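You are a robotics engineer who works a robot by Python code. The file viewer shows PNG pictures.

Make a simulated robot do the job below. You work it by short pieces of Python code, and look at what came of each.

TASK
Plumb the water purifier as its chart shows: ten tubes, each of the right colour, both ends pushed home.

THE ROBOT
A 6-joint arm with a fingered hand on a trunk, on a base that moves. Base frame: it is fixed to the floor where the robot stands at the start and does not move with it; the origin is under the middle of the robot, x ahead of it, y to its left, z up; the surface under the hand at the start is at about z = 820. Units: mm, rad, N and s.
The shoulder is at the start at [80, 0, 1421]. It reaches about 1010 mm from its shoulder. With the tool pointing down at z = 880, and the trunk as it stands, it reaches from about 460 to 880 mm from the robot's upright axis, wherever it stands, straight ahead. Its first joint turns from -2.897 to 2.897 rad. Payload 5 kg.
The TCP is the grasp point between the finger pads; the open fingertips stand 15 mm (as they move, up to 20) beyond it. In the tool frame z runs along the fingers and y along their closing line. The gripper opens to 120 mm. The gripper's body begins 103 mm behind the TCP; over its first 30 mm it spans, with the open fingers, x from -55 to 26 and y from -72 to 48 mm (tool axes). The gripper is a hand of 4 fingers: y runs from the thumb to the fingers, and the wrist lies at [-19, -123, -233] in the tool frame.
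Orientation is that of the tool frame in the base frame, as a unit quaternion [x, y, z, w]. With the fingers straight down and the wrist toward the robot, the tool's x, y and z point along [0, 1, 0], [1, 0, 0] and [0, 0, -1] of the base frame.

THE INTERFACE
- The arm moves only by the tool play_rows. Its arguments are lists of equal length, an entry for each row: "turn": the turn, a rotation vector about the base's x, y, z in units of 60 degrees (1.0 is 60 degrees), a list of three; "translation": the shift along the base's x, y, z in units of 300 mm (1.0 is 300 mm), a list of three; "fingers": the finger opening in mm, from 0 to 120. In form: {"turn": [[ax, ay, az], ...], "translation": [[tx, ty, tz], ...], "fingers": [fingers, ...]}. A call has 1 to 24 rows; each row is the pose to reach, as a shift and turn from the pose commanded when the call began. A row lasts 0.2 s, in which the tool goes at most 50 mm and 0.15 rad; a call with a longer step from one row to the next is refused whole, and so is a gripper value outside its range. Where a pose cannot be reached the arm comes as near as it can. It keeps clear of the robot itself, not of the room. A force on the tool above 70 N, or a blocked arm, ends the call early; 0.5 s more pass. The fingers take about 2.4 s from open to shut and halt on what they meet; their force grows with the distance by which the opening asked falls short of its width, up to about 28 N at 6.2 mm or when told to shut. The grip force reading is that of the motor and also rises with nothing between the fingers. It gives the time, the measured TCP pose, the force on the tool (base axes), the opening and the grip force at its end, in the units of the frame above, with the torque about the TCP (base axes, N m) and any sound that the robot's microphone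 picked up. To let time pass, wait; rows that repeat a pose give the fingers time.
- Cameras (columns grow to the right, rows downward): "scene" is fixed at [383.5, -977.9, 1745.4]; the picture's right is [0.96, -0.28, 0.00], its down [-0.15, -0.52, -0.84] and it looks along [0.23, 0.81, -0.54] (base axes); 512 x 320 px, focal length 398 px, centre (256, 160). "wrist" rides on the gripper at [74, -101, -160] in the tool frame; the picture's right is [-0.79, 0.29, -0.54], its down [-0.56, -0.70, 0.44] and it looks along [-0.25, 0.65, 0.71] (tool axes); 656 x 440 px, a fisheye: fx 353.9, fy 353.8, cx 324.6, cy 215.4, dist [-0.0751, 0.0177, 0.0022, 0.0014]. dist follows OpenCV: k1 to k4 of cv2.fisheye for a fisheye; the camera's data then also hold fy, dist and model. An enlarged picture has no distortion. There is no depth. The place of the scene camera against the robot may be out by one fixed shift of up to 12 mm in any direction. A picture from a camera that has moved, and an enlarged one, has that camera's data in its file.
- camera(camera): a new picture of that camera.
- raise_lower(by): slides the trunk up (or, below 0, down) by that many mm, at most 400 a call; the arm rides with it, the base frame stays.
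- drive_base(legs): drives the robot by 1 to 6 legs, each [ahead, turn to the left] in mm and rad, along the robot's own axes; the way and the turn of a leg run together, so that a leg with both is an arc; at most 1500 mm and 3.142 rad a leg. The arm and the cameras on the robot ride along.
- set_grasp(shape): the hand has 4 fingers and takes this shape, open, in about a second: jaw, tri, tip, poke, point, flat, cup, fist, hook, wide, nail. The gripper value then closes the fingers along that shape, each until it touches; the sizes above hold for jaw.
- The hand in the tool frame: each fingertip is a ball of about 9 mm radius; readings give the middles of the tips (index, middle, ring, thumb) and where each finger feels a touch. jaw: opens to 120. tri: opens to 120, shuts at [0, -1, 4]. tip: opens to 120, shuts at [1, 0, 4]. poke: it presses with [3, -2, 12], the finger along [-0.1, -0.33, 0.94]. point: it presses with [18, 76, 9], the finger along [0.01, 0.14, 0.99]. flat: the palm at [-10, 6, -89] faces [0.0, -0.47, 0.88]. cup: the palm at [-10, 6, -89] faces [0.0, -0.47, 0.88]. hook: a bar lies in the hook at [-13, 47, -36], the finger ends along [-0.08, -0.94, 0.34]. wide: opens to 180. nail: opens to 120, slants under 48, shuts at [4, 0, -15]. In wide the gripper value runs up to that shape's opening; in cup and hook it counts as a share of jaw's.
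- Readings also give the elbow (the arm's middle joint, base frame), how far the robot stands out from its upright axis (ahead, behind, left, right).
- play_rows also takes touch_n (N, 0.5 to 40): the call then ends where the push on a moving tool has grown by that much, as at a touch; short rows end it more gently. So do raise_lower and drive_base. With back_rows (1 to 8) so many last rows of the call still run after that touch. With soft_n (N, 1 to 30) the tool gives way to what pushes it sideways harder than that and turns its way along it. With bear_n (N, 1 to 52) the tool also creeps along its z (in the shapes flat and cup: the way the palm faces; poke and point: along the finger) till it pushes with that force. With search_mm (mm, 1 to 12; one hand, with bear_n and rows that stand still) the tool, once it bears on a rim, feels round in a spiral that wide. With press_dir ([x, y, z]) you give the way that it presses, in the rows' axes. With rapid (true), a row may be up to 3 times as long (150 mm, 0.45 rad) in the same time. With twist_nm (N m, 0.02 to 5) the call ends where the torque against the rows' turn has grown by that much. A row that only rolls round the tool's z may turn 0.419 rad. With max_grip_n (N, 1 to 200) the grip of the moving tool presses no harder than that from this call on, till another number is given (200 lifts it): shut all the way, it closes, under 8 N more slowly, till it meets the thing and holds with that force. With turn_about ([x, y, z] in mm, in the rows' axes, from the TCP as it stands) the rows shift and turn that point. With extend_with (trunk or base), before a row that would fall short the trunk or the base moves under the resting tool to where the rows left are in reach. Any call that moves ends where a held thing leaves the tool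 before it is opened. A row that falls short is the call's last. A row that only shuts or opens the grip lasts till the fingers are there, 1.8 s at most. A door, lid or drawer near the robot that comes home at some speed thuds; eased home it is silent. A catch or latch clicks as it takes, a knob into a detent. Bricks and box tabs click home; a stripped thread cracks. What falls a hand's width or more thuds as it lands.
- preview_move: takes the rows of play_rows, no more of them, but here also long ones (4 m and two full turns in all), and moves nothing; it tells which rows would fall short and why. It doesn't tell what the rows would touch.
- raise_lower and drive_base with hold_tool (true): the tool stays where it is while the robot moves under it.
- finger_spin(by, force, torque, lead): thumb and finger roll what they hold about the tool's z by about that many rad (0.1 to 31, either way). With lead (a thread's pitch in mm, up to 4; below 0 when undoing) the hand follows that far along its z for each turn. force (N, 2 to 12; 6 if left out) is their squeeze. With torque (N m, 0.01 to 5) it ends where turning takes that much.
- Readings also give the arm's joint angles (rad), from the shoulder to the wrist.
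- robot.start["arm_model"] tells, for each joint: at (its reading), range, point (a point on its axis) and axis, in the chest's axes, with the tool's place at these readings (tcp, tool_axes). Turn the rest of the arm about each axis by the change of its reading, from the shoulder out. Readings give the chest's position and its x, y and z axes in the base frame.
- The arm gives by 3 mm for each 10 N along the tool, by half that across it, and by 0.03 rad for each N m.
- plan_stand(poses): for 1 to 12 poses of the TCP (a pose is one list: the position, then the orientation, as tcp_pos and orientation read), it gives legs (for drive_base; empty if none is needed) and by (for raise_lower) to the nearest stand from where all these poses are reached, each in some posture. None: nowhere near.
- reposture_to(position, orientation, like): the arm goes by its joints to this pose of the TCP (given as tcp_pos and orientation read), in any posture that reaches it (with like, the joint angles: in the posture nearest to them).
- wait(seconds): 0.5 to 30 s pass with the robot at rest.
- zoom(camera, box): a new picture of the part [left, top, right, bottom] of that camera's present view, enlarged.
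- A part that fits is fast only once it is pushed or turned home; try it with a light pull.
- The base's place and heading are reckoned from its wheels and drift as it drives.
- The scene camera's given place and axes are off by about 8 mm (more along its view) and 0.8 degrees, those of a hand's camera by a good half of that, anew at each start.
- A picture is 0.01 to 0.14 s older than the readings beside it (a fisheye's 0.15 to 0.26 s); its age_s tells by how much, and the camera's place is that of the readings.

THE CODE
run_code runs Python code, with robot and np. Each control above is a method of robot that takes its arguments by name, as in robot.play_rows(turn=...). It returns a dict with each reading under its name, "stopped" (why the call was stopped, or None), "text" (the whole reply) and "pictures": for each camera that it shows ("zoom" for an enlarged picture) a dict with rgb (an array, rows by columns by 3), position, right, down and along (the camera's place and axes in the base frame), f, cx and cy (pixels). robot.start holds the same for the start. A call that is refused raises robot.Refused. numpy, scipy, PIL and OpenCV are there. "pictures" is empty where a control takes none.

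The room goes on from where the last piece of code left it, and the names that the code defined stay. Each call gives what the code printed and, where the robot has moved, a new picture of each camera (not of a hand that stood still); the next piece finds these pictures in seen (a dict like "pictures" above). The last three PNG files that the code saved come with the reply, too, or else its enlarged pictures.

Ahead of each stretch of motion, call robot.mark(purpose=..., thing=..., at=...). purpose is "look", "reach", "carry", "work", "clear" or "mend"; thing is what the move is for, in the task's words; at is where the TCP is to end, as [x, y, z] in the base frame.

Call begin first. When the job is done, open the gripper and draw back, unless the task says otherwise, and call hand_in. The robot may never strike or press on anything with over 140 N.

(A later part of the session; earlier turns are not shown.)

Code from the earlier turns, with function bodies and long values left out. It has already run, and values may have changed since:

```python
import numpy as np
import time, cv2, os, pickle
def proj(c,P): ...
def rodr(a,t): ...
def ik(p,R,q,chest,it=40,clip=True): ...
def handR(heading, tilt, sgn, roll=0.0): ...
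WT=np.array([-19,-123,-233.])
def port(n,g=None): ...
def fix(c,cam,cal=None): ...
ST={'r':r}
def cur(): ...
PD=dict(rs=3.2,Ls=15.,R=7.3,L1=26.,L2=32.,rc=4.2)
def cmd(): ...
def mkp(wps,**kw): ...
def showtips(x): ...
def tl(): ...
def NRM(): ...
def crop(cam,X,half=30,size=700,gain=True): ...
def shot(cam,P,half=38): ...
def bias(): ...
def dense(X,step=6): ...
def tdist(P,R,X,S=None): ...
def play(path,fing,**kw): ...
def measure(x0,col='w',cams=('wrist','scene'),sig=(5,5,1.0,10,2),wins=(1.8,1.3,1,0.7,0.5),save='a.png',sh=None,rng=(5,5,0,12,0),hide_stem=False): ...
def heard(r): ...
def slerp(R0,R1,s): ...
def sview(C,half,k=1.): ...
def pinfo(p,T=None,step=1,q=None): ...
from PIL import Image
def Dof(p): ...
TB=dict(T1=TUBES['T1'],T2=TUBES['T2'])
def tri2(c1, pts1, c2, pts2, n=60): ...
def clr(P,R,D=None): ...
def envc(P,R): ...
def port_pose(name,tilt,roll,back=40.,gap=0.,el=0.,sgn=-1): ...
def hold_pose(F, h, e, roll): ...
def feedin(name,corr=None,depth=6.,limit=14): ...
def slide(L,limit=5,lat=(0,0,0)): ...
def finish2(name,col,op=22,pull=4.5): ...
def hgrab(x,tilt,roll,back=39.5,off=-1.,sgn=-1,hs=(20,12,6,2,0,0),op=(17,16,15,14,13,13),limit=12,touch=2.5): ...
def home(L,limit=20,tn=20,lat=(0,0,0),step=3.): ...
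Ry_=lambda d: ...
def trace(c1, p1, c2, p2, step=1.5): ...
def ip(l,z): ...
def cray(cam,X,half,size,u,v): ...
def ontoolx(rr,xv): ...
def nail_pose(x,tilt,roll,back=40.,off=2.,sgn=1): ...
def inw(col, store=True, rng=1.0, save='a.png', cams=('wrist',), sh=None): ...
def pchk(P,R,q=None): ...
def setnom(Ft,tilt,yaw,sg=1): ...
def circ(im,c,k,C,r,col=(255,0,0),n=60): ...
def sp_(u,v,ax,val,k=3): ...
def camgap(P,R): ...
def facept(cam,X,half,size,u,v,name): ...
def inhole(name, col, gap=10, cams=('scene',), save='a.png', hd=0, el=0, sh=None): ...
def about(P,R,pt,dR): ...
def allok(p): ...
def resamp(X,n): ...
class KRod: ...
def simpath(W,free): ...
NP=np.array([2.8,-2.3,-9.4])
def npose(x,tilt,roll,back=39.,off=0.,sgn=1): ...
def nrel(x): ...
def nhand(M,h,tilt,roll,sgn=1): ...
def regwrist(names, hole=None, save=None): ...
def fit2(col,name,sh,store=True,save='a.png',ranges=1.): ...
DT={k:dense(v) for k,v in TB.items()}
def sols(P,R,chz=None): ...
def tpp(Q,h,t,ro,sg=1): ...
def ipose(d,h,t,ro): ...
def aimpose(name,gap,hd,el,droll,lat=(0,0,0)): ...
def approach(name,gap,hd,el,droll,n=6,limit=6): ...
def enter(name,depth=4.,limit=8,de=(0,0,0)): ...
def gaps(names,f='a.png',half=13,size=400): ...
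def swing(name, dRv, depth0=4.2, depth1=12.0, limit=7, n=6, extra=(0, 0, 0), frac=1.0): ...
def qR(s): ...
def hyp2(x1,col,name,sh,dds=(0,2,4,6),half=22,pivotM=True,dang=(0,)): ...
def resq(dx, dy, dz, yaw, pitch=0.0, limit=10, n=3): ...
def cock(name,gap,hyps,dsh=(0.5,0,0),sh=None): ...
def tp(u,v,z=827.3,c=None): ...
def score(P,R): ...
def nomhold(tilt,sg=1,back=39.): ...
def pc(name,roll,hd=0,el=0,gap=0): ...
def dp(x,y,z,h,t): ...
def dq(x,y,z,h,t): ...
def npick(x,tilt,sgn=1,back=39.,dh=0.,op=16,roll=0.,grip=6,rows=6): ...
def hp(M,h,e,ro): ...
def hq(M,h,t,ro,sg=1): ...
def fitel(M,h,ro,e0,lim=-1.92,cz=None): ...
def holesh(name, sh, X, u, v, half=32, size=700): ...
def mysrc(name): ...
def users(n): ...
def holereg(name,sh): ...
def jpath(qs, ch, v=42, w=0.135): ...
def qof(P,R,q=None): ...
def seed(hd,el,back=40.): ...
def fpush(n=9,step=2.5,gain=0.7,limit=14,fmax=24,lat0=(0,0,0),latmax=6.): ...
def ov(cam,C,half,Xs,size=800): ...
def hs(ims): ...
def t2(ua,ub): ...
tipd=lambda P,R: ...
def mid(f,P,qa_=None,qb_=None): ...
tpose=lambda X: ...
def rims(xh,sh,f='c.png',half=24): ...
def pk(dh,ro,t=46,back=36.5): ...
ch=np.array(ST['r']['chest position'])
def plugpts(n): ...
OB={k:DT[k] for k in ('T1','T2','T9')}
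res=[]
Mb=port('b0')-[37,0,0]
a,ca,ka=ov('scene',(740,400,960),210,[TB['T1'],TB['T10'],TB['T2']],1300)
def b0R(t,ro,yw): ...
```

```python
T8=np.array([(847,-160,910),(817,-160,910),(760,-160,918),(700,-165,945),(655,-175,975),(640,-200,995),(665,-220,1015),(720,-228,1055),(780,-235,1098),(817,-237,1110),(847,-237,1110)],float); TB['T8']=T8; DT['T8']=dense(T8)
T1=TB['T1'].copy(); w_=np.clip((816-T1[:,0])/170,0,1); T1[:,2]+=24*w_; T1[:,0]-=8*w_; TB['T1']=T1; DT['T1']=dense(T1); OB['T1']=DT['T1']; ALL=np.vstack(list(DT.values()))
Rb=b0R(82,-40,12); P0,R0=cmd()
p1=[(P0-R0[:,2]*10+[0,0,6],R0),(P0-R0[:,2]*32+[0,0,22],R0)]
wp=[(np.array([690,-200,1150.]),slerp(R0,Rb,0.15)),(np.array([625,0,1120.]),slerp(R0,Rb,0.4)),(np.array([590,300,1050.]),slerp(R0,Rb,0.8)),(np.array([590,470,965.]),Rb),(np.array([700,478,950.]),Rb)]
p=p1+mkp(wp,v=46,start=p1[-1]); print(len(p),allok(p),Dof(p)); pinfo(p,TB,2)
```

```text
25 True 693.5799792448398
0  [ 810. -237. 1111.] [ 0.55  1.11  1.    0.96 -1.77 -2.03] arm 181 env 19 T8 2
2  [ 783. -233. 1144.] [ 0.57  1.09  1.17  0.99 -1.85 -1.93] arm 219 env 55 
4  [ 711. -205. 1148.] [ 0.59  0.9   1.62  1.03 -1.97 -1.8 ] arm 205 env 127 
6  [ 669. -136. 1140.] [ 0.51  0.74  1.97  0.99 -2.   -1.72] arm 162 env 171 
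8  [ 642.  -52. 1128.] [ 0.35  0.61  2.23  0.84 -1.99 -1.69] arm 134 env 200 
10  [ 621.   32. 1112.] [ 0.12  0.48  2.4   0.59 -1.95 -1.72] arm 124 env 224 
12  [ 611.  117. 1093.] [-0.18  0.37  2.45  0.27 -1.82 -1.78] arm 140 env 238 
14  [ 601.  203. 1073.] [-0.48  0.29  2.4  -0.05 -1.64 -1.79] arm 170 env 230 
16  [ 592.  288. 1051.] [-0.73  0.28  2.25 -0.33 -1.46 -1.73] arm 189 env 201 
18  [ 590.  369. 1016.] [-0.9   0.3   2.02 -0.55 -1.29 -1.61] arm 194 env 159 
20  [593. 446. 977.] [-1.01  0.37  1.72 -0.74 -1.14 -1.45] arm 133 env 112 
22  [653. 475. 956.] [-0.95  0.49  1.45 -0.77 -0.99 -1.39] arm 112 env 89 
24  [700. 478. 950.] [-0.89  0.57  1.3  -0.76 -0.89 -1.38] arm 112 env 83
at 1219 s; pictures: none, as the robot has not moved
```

```python
wp=[(np.array([700,-205,1140.]),rodr(np.array([0,1.,0]),np.radians(-8))@slerp(R0,Rb,0.2)),(np.array([625,0,1105.]),rodr(np.array([0,1.,0]),np.radians(-8))@slerp(R0,Rb,0.45)),(np.array([590,300,1045.]),slerp(R0,Rb,0.85)),(np.array([592,470,965.]),Rb),(np.array([700,478,950.]),Rb)]
p=p1+mkp(wp,v=46,start=p1[-1]); q=np.array(ST['r']['joint angles']); q6=[]
for a_ in p: q,ok=ik(*a_,q,ch,it=80); q6.append(round(q[5],2))
print(min(q6),[min(clr(*a_)) for a_ in p]); assert allok(p) and min(q6)>-1.97
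robot.mark(purpose='mend',thing='red tube end at DRAIN, standing 1 mm out',at=[815,455,910])
r=play(p+p[-1:],[22]*4+[30]*(len(p)-3)); print(r['stopped'],r['wrist_force'],heard(r)); tl()
a,ca,ka=ov('scene',(740,420,940),200,[TB['T10']]); cb=fix(robot.camera(camera='wrist')['pictures']['wrist'],'wrist'); kb=800/656; b=cv2.resize(cb['rgb'],None,fx=kb,fy=kb,interpolation=cv2.INTER_CUBIC)
for X in (TB['T10'],TB['T1']):
    for i,u in enumerate(proj(cb,X)*kb):
        if np.isfinite(u).all() and abs(u).max()<3000: cv2.circle(b,(int(u[0]),int(u[1])),3,(0,255,0),-1)
Image.fromarray(hs([a,b])).save('b.png')
```

```text
-1.86 [2, 36, 39, 52, 73, 75, 77, 66, 61, 63, 63, 70, 86, 108, 91, 82, 69, 48, 51, 59, 66, 67, 55, 54, 56]
None [0.6, -0.6, -0.9] []
   idx [4.1, 24.3, -14.2] thb [2.8, -25.2, -15.8] touch None None gap 28.9 grip 0.1
at 1226 s; pictures: scene, wrist, b.png
```

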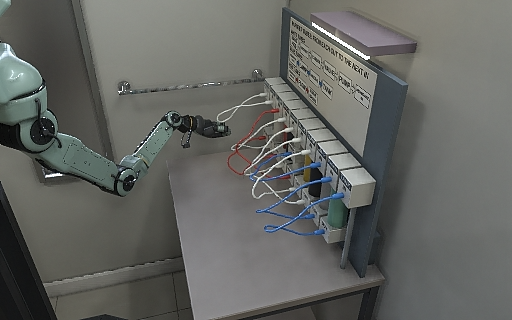

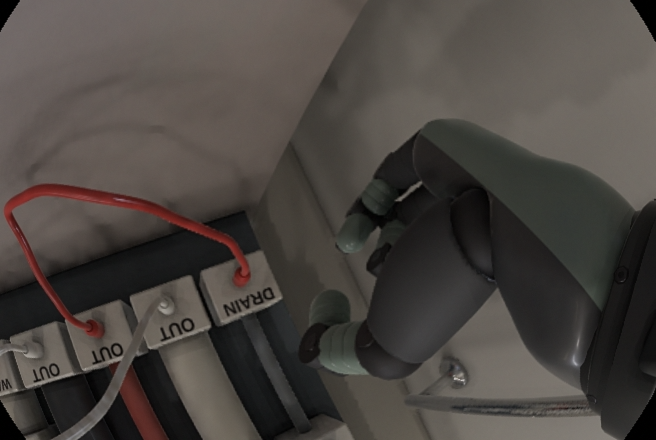

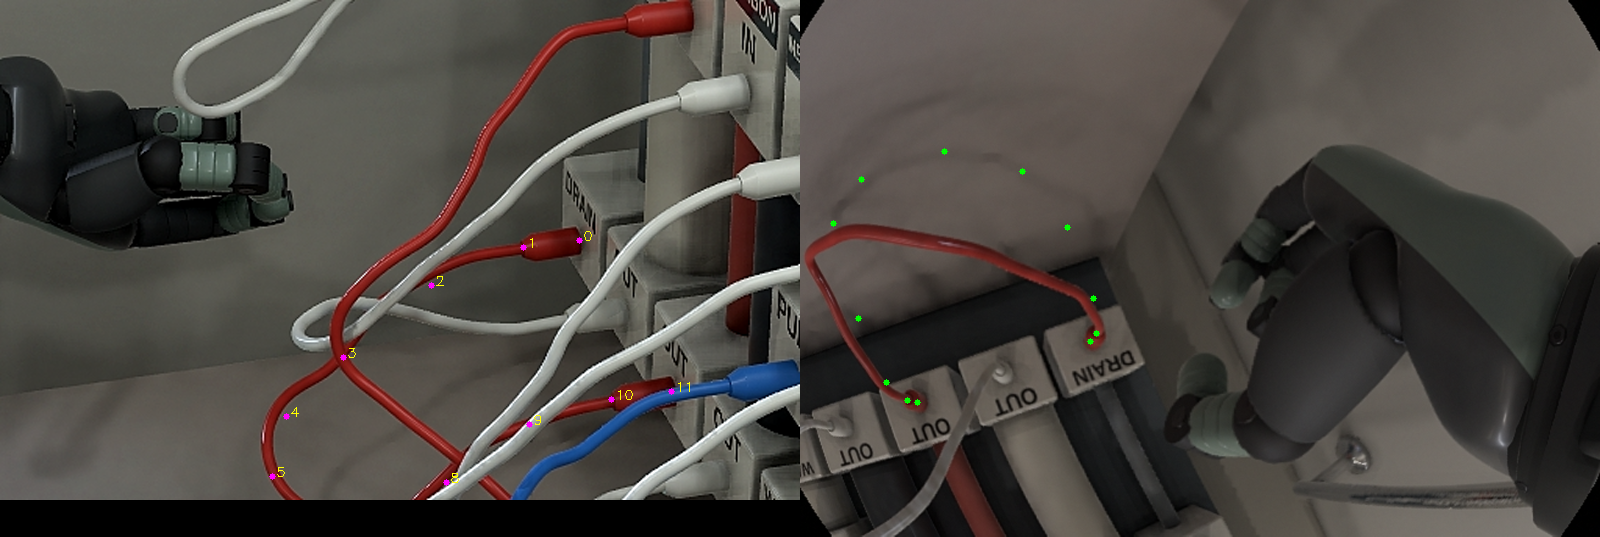

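```python
sp=np.array([(480,252),(440,270),(400,292),(365,322),(335,360),(295,385),(272,420),(268,455),(280,490)])/ka
wl=(np.array([(1095,330),(1092,305),(1075,290),(1030,275),(980,250),(930,240),(880,233),(850,230),(820,245),(810,265),(830,310),(860,360),(890,392)])-[800,0])/kb
X=tri2(ca,sp,cb,wl)
ims=[]
for n in ('t4','t5','t6','t7','t8','t9','m4','b3','b4','b5','b6','b7','b8','b0','b1','b2'):
    im=np.ascontiguousarray(crop('scene',port(n)-[12,0,0],28,400)); cv2.putText(im,n,(8,26),0,0.9,(255,255,0),2); ims.append(im)
Image.fromarray(np.vstack([np.hstack(ims[i:i+4]) for i in range(0,16,4)])).save('a.png')
```

```text
[307.2  161.28] [791.1 451.4 912.2] 1.1
[281.6 172.8] [768.7 447.9 907.9] 0.0
[256.   186.88] [746.2 443.  900.8] 0.2
[233.6  206.08] [724.2 428.8 894.7] 0.2
[214.4 230.4] [703.6 408.4 887.3] 0.2
[188.8 246.4] [667.4 335.1 922.1] 0.0
[174.08 268.8 ] [663.3 373.6 879.3] 0.1
[171.52 291.2 ] [656.6 353.1 872.5] 0.0
[179.2 313.6] [655.  318.1 874.8] 0.0
at 1226 s; pictures: a.png
```

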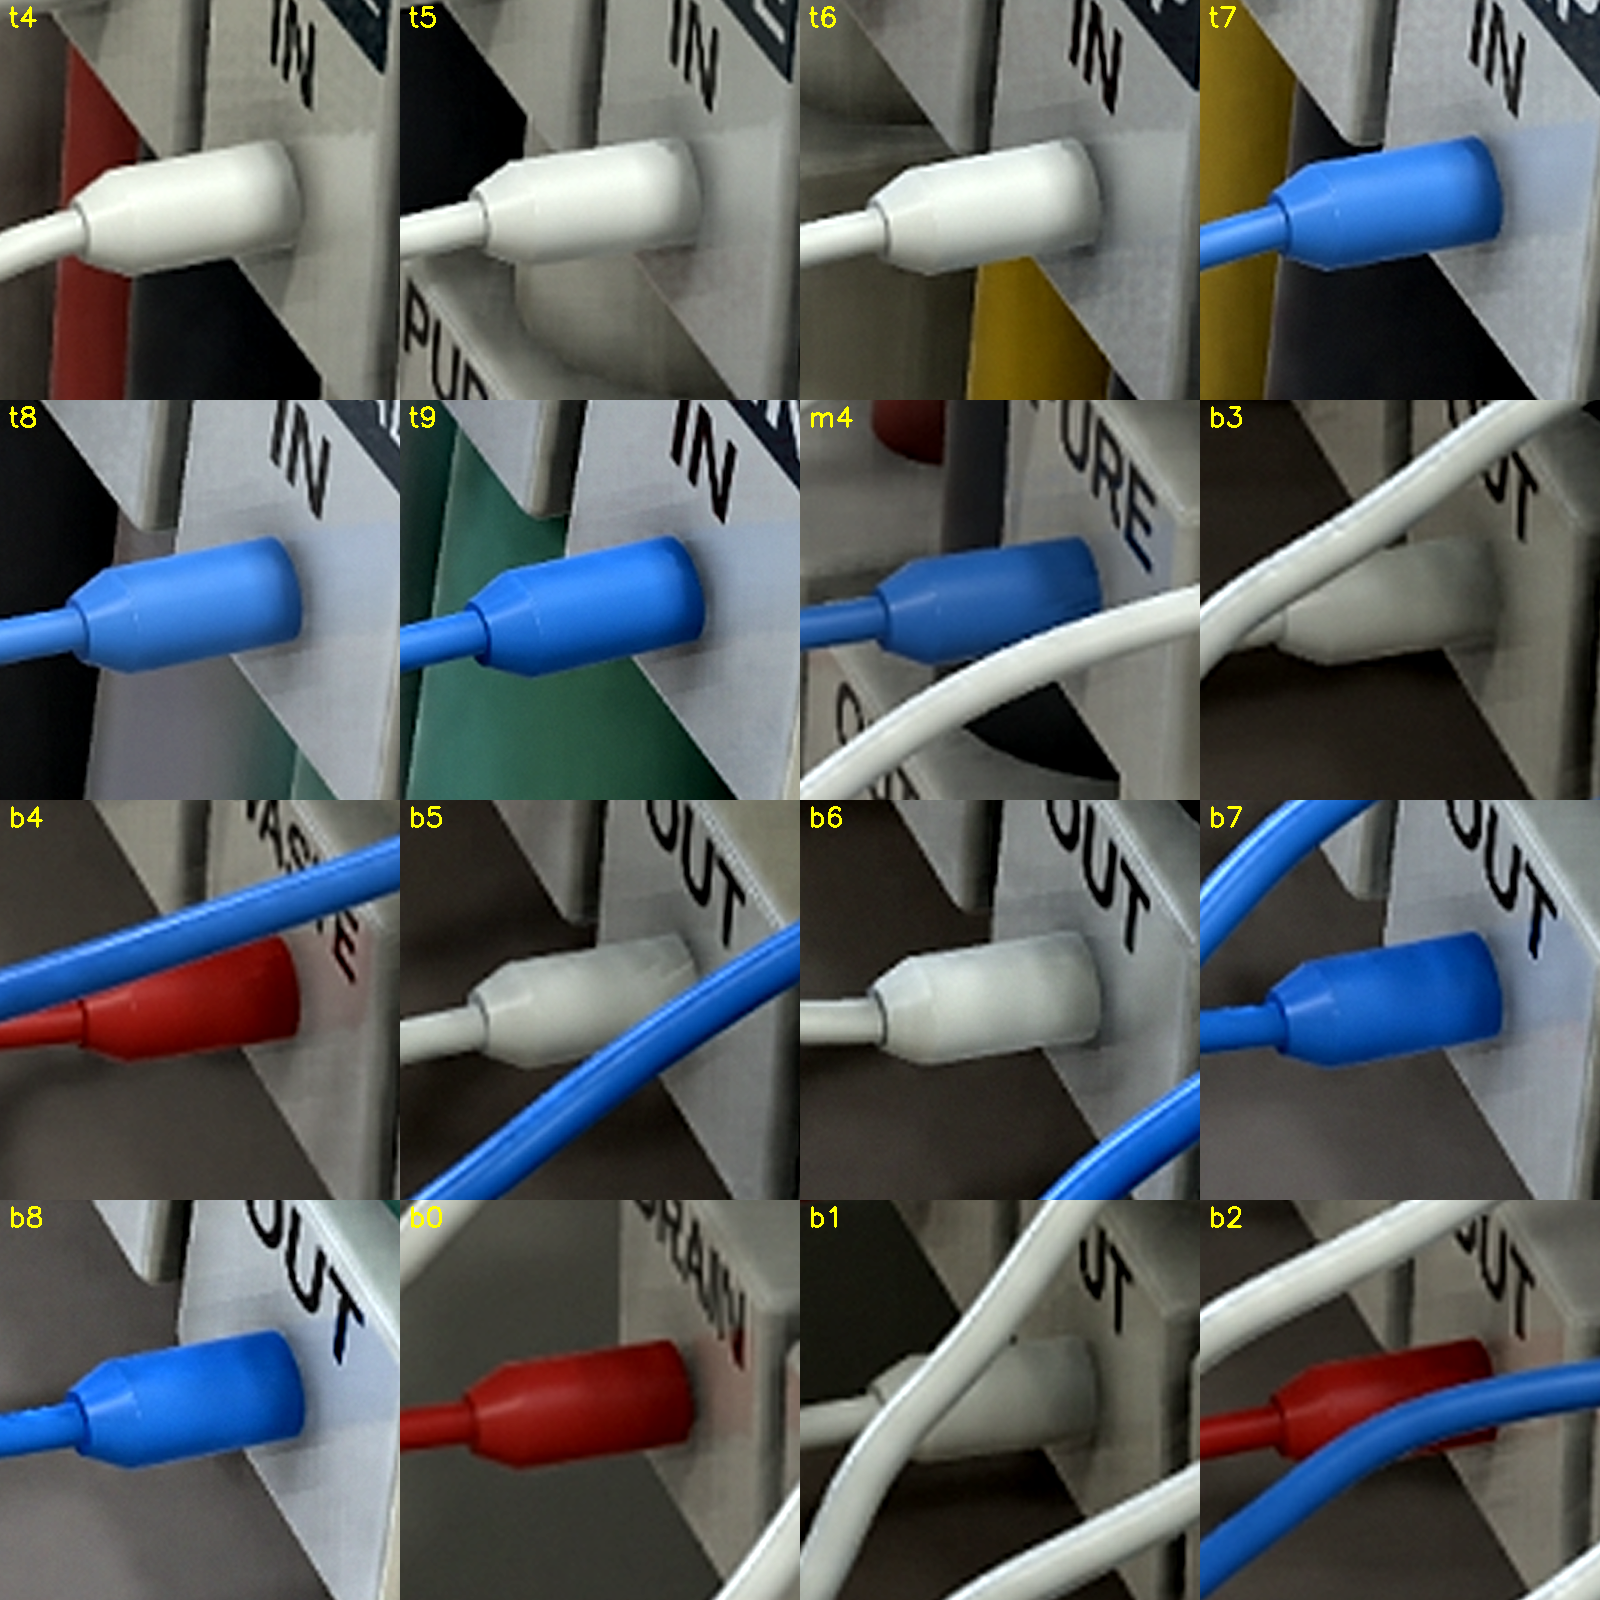

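```python
T10=np.array([(846,456,910),(816,456,910),(791,453,910),(769,448,907),(746,443,901),(724,429,895),(704,408,887),(680,390,882),(663,374,879),(657,353,873),(655,318,875),(690,295,880),(740,297,895),(816,302,910),(846,302,910)],float)
TB['T10']=T10; DT['T10']=dense(T10); OB['T10']=DT['T10'][np.linalg.norm(DT['T10']-port('b0'),axis=1)>60]; ALL=np.vstack(list(DT.values()))
sh=regwrist(['b1','b2'],None); print(sh)
for t,ro,yw in ((82,-40,12),(74,-40,12),(72,-45,12),(70,-40,10)):
    R=b0R(t,ro,yw); P=port('b0')-[38.5,0,0]-R@NP; print(t,ro,yw,clr(P,R,OB),tdist(P,R,OB['T10'])[1],envc(P,R),Dof([(P,R)]).round(),sols(P,R)[:1])
Rb=b0R(74,-40,12); Pb=port('b0')-[38.5,0,0]-Rb@NP-sh*[1,1,1]-bias(); u_=-Rb[:,0]; u_=u_-(u_@NRM())*NRM(); u_/=np.linalg.norm(u_); print(u_)
p=mkp([(Pb+u_*34+[-45,0,0],Rb),(Pb+u_*22+[-6,0,0],Rb)],v=26); print(allok(p),[clr(*a_,OB) for a_ in p]); assert allok(p) and min(min(clr(*a_,OB)) for a_ in p)>8
r=play(p+p[-1:],30); print(r['stopped'],r['wrist_force'],heard(r))
x0=np.r_[port('b0')-[1.5,0,0],0,0]; xw=measure(x0,'r',cams=('wrist',),sig=(5,5,5,2,2),rng=(3,5,5,0,0),hide_stem=True); print(xw[:3]-x0[:3]); showtips(x0)
Image.fromarray(crop('scene',port('b0')-[40,0,-10],70,800)).save('b.png')
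```

```text
b1 (0.79, 68) [ 0.05 -0.76 -1.3 ] [ 1.59 -0.94]
   b2 (0.86, 84) [-0.09 -0.72 -0.15] [0.82 2.4 ]
[-0.1  -0.74 -0.71]
82 -40 12 [18, 46, 131, 7] 17 32 719.0 [[-0.73, 0.78, 0.79, -0.85, -0.58, -1.23, 122]]
74 -40 12 [9, 48, 138, 7] 17 33 727.0 [[-0.74, 0.85, 0.72, -0.79, -0.69, -1.19, 121]]
72 -45 12 [16, 51, 139, 7] 17 33 736.0 [[-0.75, 0.92, 0.61, -0.84, -0.73, -1.18, 106]]
70 -40 10 [2, 48, 134, 8] 17 33 728.0 [[-0.73, 0.89, 0.7, -0.69, -0.74, -1.24, 111]]
[-0.   0.6  0.8]
True [[57, 116, 176, 63], [57, 109, 176, 53], [55, 100, 177, 42], [44, 91, 167, 33], [36, 80, 156, 23], [25, 72, 147, 20], [19, 69, 144, 20]]
None [1.0, 0.6, 0.3] []
plug [840.82 454.03 910.43   1.28   1.06] [(0.92, 74)] sd [3.07 0.76 0.57 0.34 0.31]
[-3.49 -2.17  0.3 ]
  tips (fwd,left,up) [-42.38  36.72   1.33 -53.89   1.1   33.78] touch [None, None]
at 1228 s; pictures: scene, wrist, a.png, b.png
```

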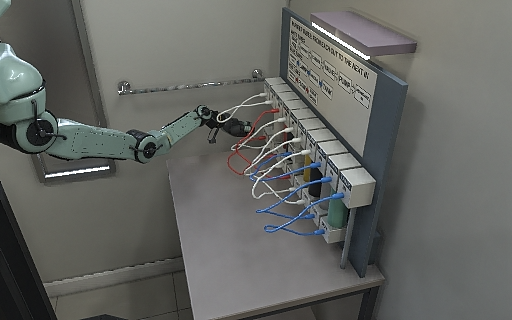

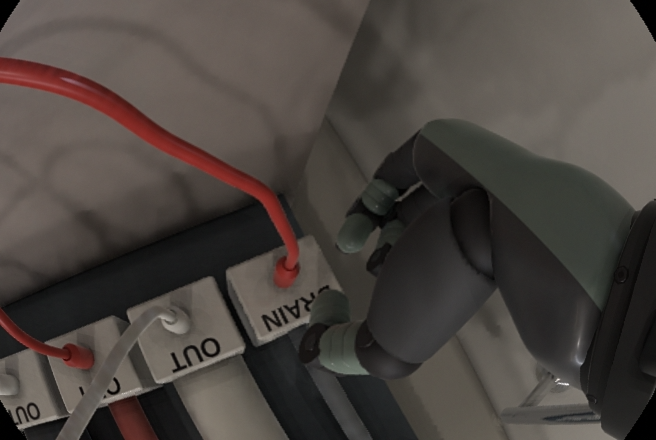

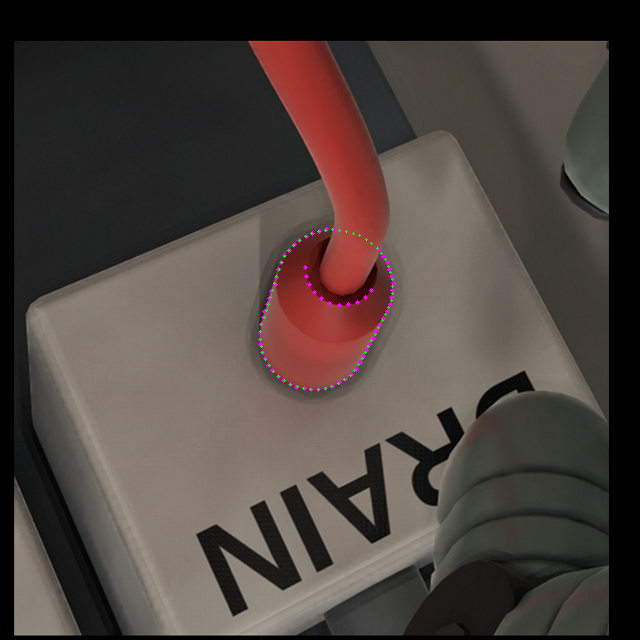

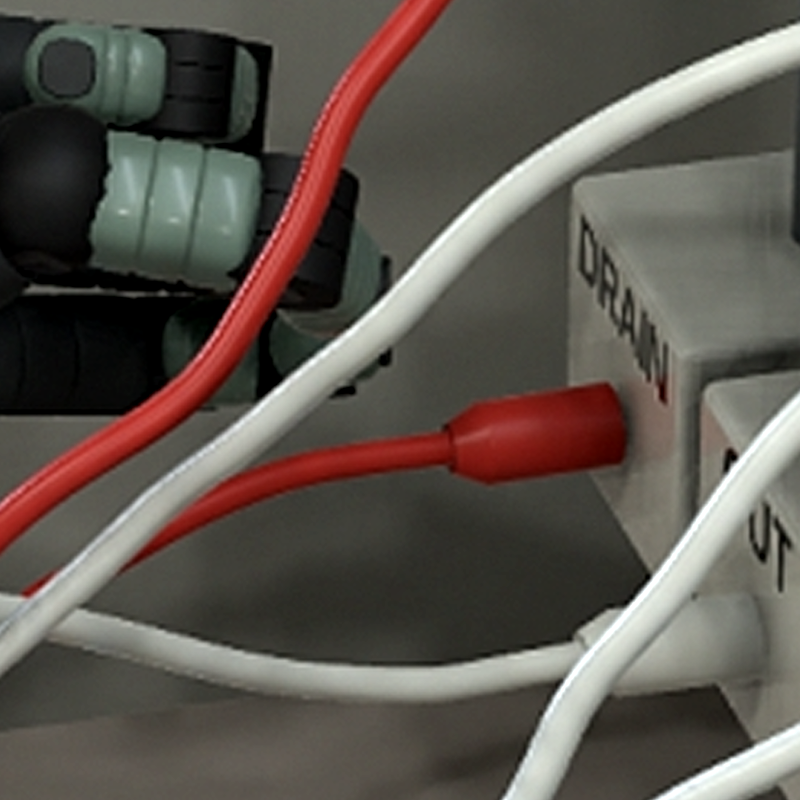

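```python
Pb=port('b0')+[-37.5,-0.6,-0.1]-Rb@NP-bias(); P0=cmd()[0]
p=[(P0*0.6+Pb*0.4+[-1,0,0],Rb),(P0*0.15+Pb*0.85+[-1,0,0],Rb),(Pb,Rb),(Pb,Rb)]; assert allok(p+[(Pb+[12,0,0],Rb)])
r=play(p,[30,22,16,14]); print(r['stopped'],r['wrist_force']); showtips(x0)
r=play([(Pb,Rb)]*3,0,max_grip_n=8); tl(); print(r['wrist_force']); showtips(x0); t=np.array(r['fingertips']); print(np.linalg.norm(t[0]-t[3]))
Image.fromarray(np.hstack([crop('scene',port('b0')-[25,0,0],40),crop('wrist',port('b0')-[35,0,0],40)])).save('b.png')
```

```text
None [0.0, -0.5, 0.1]
  tips (fwd,left,up) [-38.72  16.   -13.58 -47.49  -7.05   9.79] touch [None, None]
   idx [4.9, 6.8, -14.1] thb [2.6, -12.9, -16.9] touch None None gap 0.4 grip 8.5
[-1.9, -0.4, 1.1]
  tips (fwd,left,up) [-40.1    8.56  -7.17 -46.17  -3.89   7.3 ] touch [None, None]
20.03047677914832
at 1232 s; pictures: scene, wrist, b.png
```

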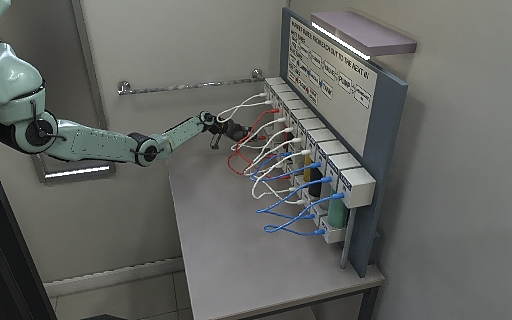

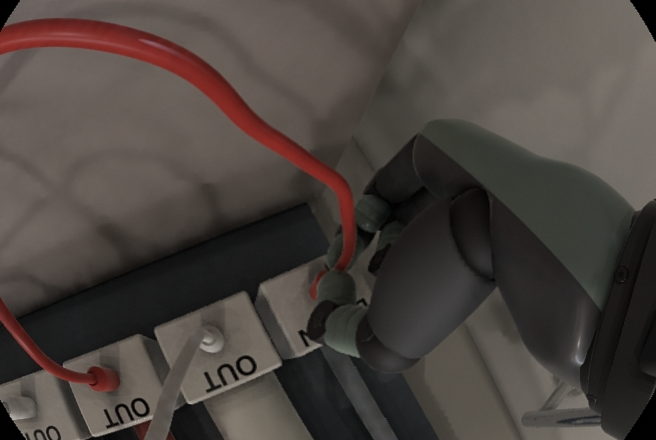

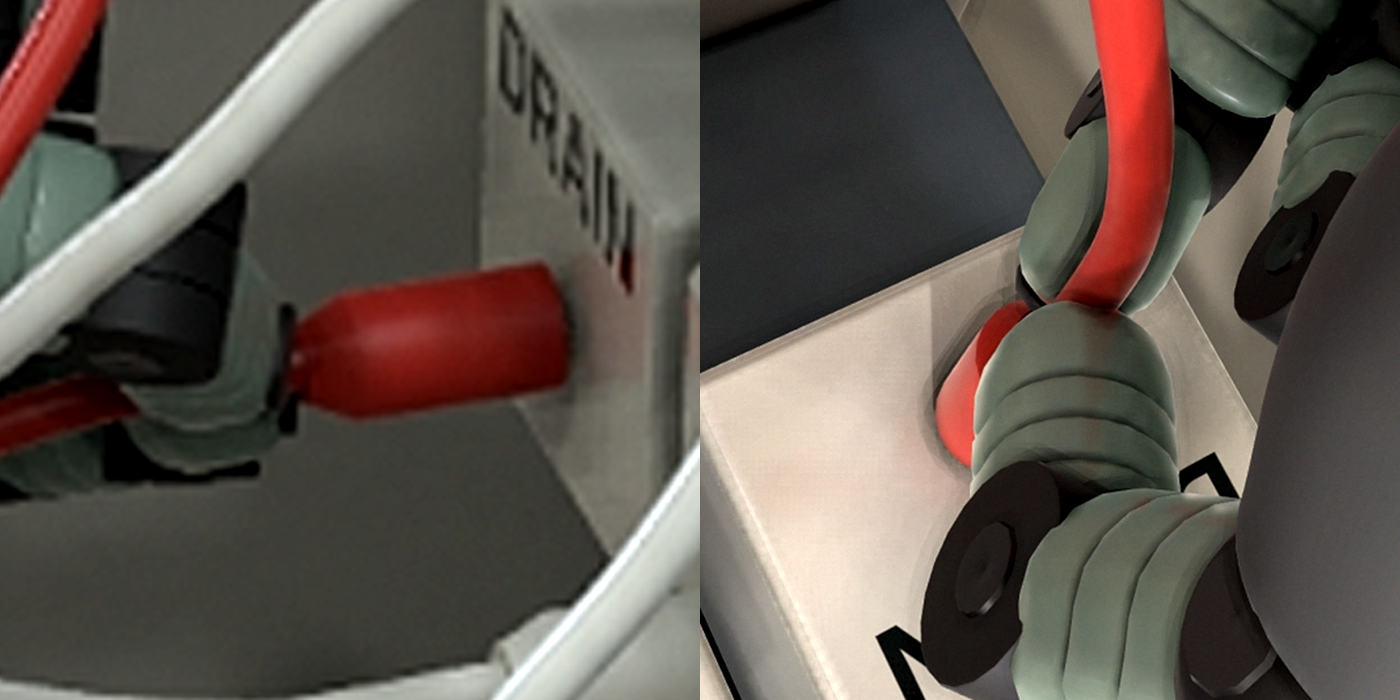

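```python
robot.mark(purpose='work',thing='press the red tube end home at DRAIN',at=(cur()[0]+[3,0,0]).round().tolist())
s=fpush(n=7,step=2.0,gain=0.5,fmax=22); print(s); tl()
Image.fromarray(np.hstack([crop('scene',port('b0')-[12,0,0],28,600),crop('scene',port('b8')-[12,0,0],28,600)])).save('b.png')
```

```text
0 [ 1.7  0.4 -0.3] [-4.4 -0.1 -0.9] tips 20.1 [] 
  1 [ 2.6  0.4 -0.2] [-8.3  0.6 -0.1] tips 20.1 [] 
  2 [ 3.8  1.7 -1. ] [-12.    0.    0.2] tips 20.1 [] 
  3 [ 4.1  1.  -1.1] [-14.8  -1.2   0.7] tips 19.9 [] 
  4 [ 4.2  0.9 -1. ] [-16.9  -0.7   0.1] tips 20.0 [] 
  5 [ 5.   1.7 -0.6] [-19.8  -1.1   0.1] tips 20.0 [] 
  6 [ 5.2  1.6 -0.4] [-21.    0.8  -0.6] tips 20.0 [] 
False
   idx [6.4, 6.8, -16.0] thb [4.2, -13.0, -17.8] touch [2.6, 0.7, -9.1] [0.5, -5.9, -7.9] gap 3.8 grip 14.4
at 1235 s; pictures: scene, wrist, b.png
```

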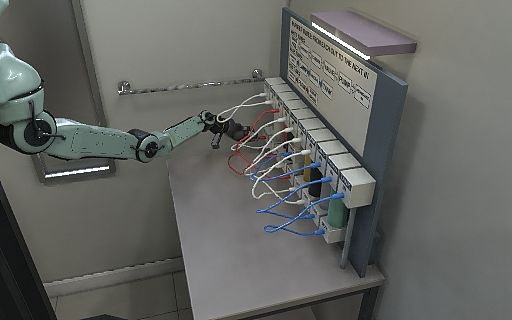

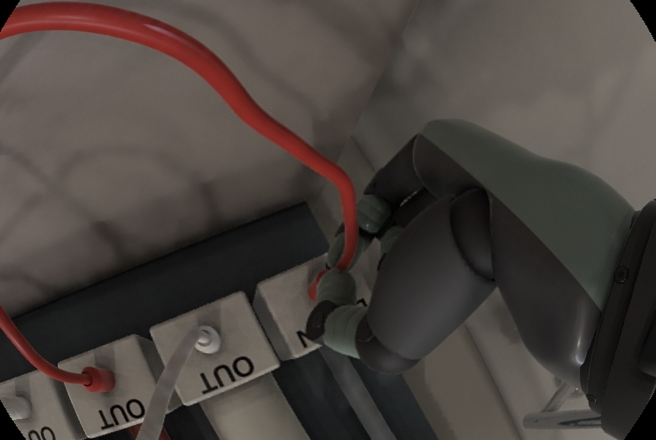

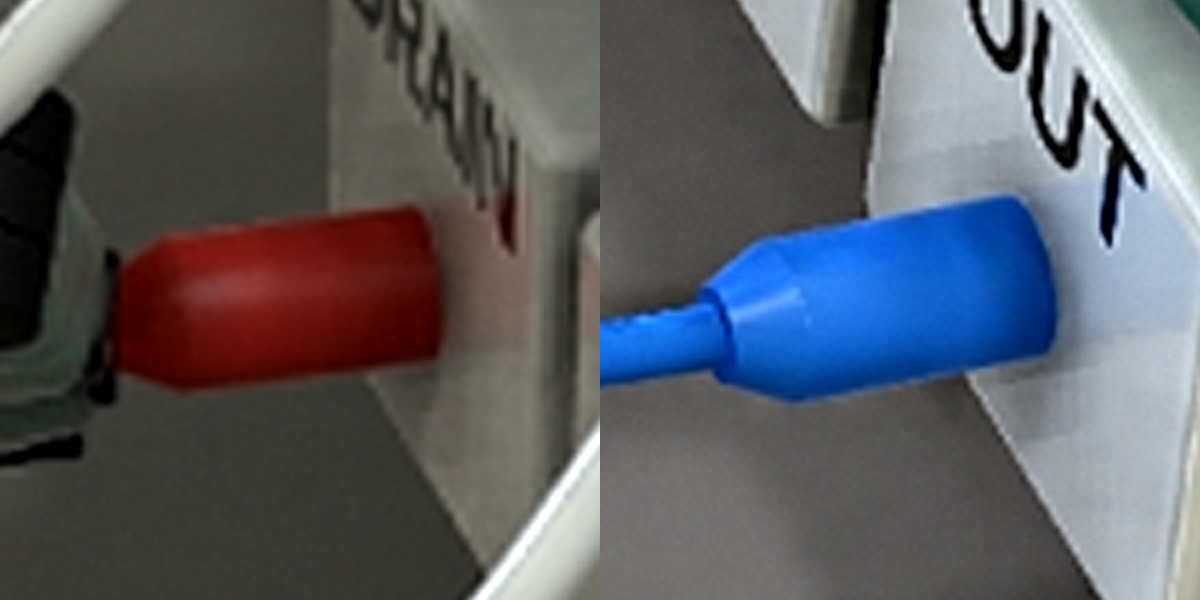

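```python
def avgcrop(X,half,size,n=6): return np.mean([crop('scene',X,half,size,gain=False).astype(float) for _ in range(n)],0)
def gn(im): lo,hi=np.percentile(im,[1,99.7]); return (np.clip((im-lo)/(hi-lo),0,1)*255).astype(np.uint8)
now=avgcrop(port('b0')-[12,0,0],28,400); old=ims[13].astype(float)
def redge(im,rows=(165,225)):
    rr=(im[...,0]-im[...,1])/(im.sum(2)+30); out=[]
    for v in range(*rows,10):
        pr=rr[v-2:v+3].mean(0); hi=pr[265:280].mean(); lo=pr[305:315].mean(); t_=(hi+lo)/2; i=265+np.argmax(pr[265:315]<t_); out.append(i-1+(pr[i-1]-t_)/(pr[i-1]-pr[i]))
    return np.round(out,1)
print('old',redge(old),'now',redge(gn(now).astype(float)))
for n in ('b0','b2','t2','b4'):
    c=shot('scene',port(n),20); x0_=port(n); a_=np.array([1.,0,0]); e1=np.array([0,1.,0]); e2=np.array([0,0,1.]); t=np.linspace(0,2*np.pi,200)
    X=x0_+PD['R']*(np.cos(t)[:,None]*e1+np.sin(t)[:,None]*e2); Cc=port(n)-[12,0,0]; m_=proj(c,Cc)[0]; k=c['f']/np.linalg.norm(Cc-c['position']); sc=400/(2*28*k); U=(proj(c,X)-m_)*sc+200
    im=gn(avgcrop(Cc,28,400,3)).astype(float); print(n,'model edge',[round(U[(abs(U[:,1]-v)<2.5)&(U[:,0]>U[:,0].mean()-5)][:,0].max(),1) for v in range(165,225,10)],'seen',redge(im))
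Image.fromarray(np.hstack([gn(avgcrop(port(n),16,530,4)) for n in ('b0','b2','t2')])).save('b.png')
```

```text
old [282.8 286.3 289.  289.7 292.7 292.9] now [287.6 290.7 292.9 293.4 293.8 293.5]
b0 model edge [np.float64(291.8), np.float64(294.1), np.float64(295.6), np.float64(296.7), np.float64(297.3), np.float64(297.3)] seen [287.5 290.8 292.8 293.4 293.8 293.5]
b2 model edge [np.float64(292.5), np.float64(294.6), np.float64(296.2), np.float64(297.3), np.float64(297.9), np.float64(297.9)] seen [290.3 289.3 278.2 294.7 286.9 288.9]
t2 model edge [np.float64(294.1), np.float64(296.1), np.float64(297.6), np.float64(298.5), np.float64(298.8), np.float64(298.7)] seen [293.9 296.5 298.  299.5 299.4 299.2]
b4 model edge [np.float64(293.2), np.float64(295.5), np.float64(297.3), np.float64(298.5), np.float64(299.1), np.float64(299.0)] seen [292.3 294.8 296.4 297.8 298.3 298.1]
at 1235 s; pictures: b.png
```

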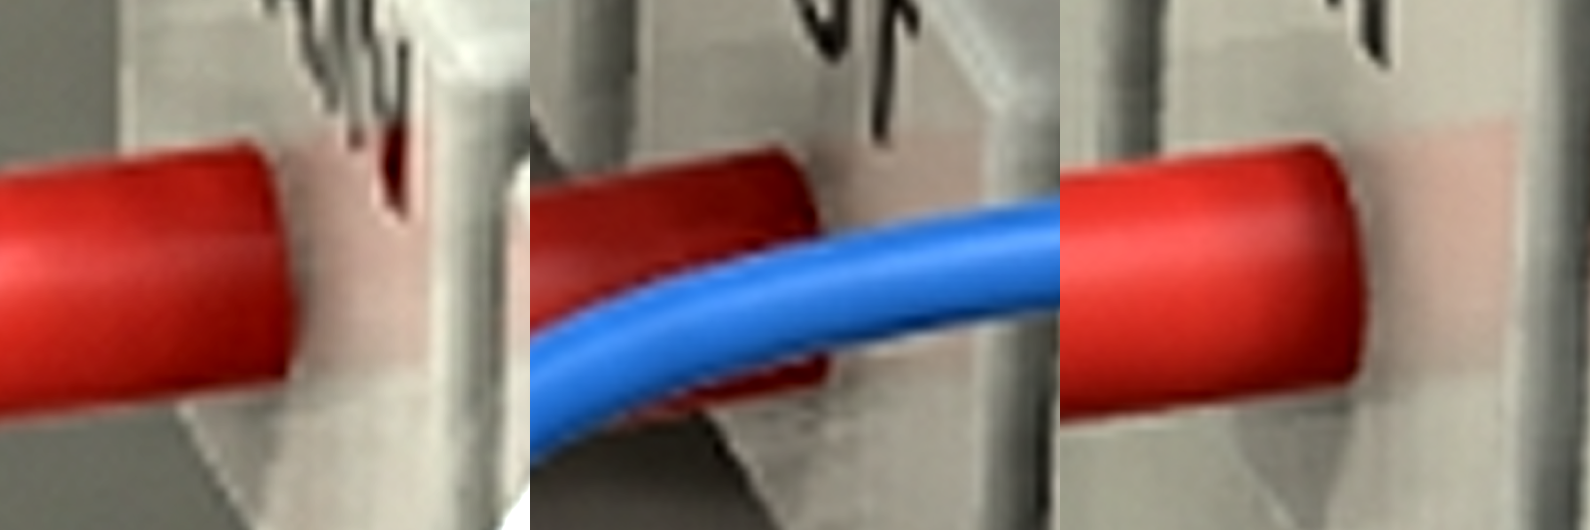

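```python
robot.mark(purpose='work',thing='light pull on the red tube end at DRAIN',at=(cur()[0]-[5,0,0]).round().tolist())
Pc,Rc=cmd(); P0=cur()[0]; n=NRM()
r=play([(Pc-n*s,Rc) for s in (4,8,11,12.5,12.5,12.5)],0,max_grip_n=12); print(r.get('mean force'),cur()[0]-P0,heard(r)); tl()
now=avgcrop(port('b0')-[12,0,0],28,400); print(redge(gn(now).astype(float)))
Image.fromarray(gn(avgcrop(port('b0'),16,530,4))).save('b.png')
```

```text
[-0.61, 1.39, 0.38] [-3.4 -3.5  1.4] []
   idx [6.2, 8.6, -13.8] thb [3.3, -12.7, -15.9] touch [0.2, 2.2, -6.0] None gap 0.0 grip 5.9
[291.3 294.2 296.6 297.1 297.6 297.5]
at 1237 s; pictures: scene, wrist, b.png
```

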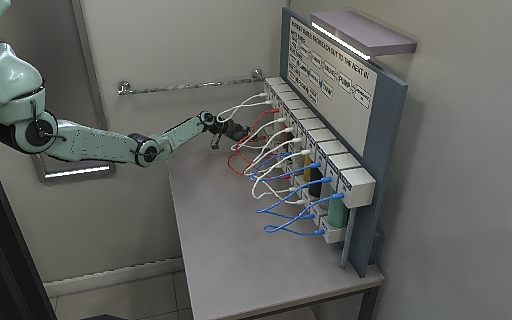

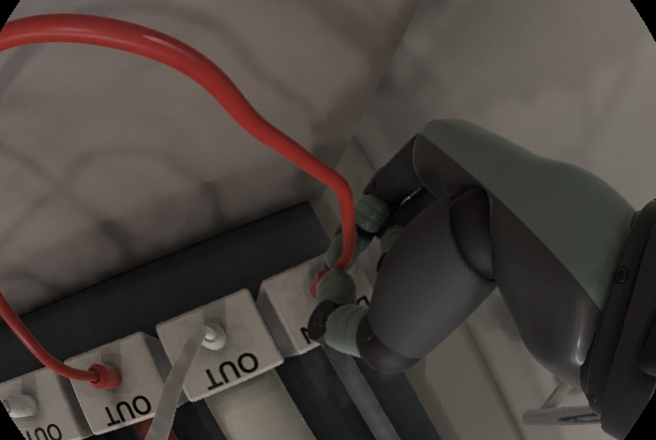

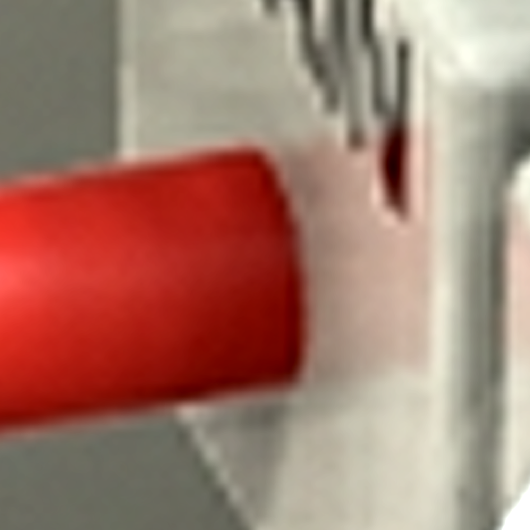

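```python
Pc,Rc=cmd(); P0=cur()[0]
r=play([(Pc-n*s+[0,0.5,0],Rc) for s in (2.5,4.5,5.5,5.5,5.5)],0,max_grip_n=10); print(r.get('mean force'),cur()[0]-P0,heard(r)); tl()
now=avgcrop(port('b0')-[12,0,0],28,400); print(redge(gn(now).astype(float)))
Image.fromarray(np.hstack([gn(avgcrop(port('b0'),16,530,4)),gn(avgcrop(port('b0')-[25,0,0],40,530,2))])).save('b.png')
```

```text
[4.56, 1.26, 0.4] [-3.2 -1.1 -0.9] []
   idx [6.2, 8.6, -13.8] thb [3.1, -11.0, -15.8] touch None None gap 0.0 grip 10.4
[291.1 293.4 295.7 297.2 297.7 297.5]
at 1238 s; pictures: scene, wrist, b.png
```

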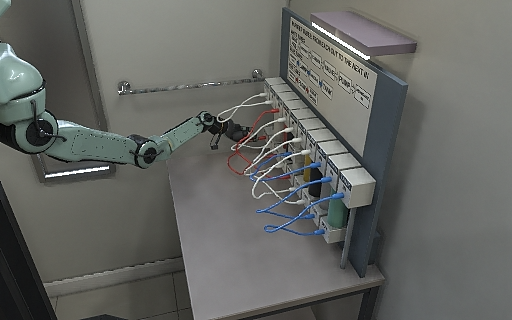

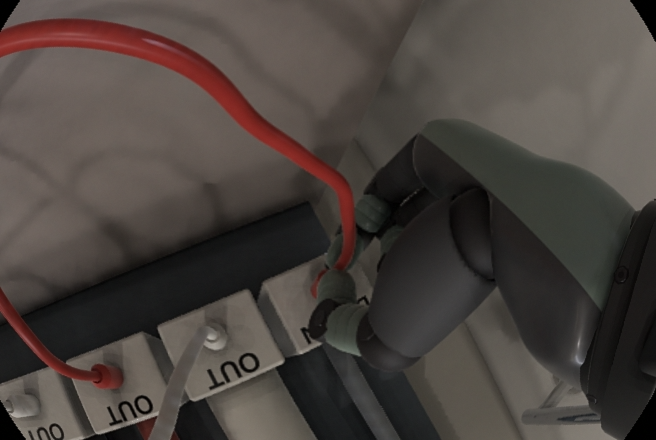

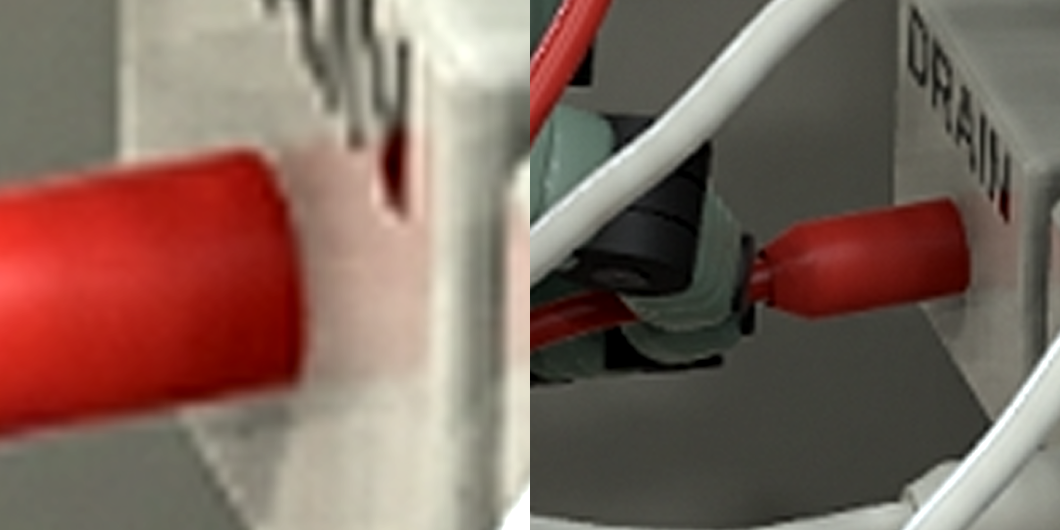

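```python
robot.mark(purpose='clear',thing='plumbed purifier',at=[520,440,990])
Pc,Rc=cmd(); P1=Pc+n*3.5
p0=[(P1,Rc)]*3
p=mkp([(P1+u_*24+[-6,0,0],Rc),(P1+u_*38+[-50,0,0],Rc),(np.array([690,478,950.]),Rb),(np.array([590,472,962.]),Rb),(np.array([520,440,990.]),Rb)],v=36,start=p0[-1])
print(allok(p),[min(clr(*a_,OB)) for a_ in p]); assert allok(p)
r=play(p0,28); print(r['wrist_force']); tl()
r=play(p+p[-1:],[30]*6+[90]*(len(p)-5)); print(r['stopped'],r['wrist_force'],heard(r)); tl()
now=avgcrop(port('b0')-[12,0,0],28,400); print(redge(gn(now).astype(float)))
ims=[]
for n_ in ['t%d'%i for i in range(10)]+['b%d'%i for i in range(9)]+['m4']:
    im=np.ascontiguousarray(crop('scene',port(n_)-[12,0,0],30,320)); cv2.putText(im,n_,(8,26),0,0.9,(255,255,0),2); ims.append(im)
Image.fromarray(np.vstack([np.hstack(ims[i:i+5]) for i in range(0,20,5)])).save('a.png')
Image.fromarray(sview((760,110,1020),370)).save('b.png')
```

```text
True [9, 16, 31, 45, 57, 54, 60, 74, 89, 107, 123, 128]
[0.0, 1.5, -0.5]
   idx [3.8, 23.5, -15.1] thb [3.3, -24.5, -17.0] touch None None gap 29.6 grip 0.0
None [0.7, -0.1, 0.2] []
   idx [0.1, 53.7, 5.2] thb [-0.1, -55.3, 4.5] touch None None gap 90.0 grip 0.0
[289.7 292.5 294.5 296.1 296.7 297. ]
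at 1242 s; pictures: scene, wrist, a.png, b.png
```

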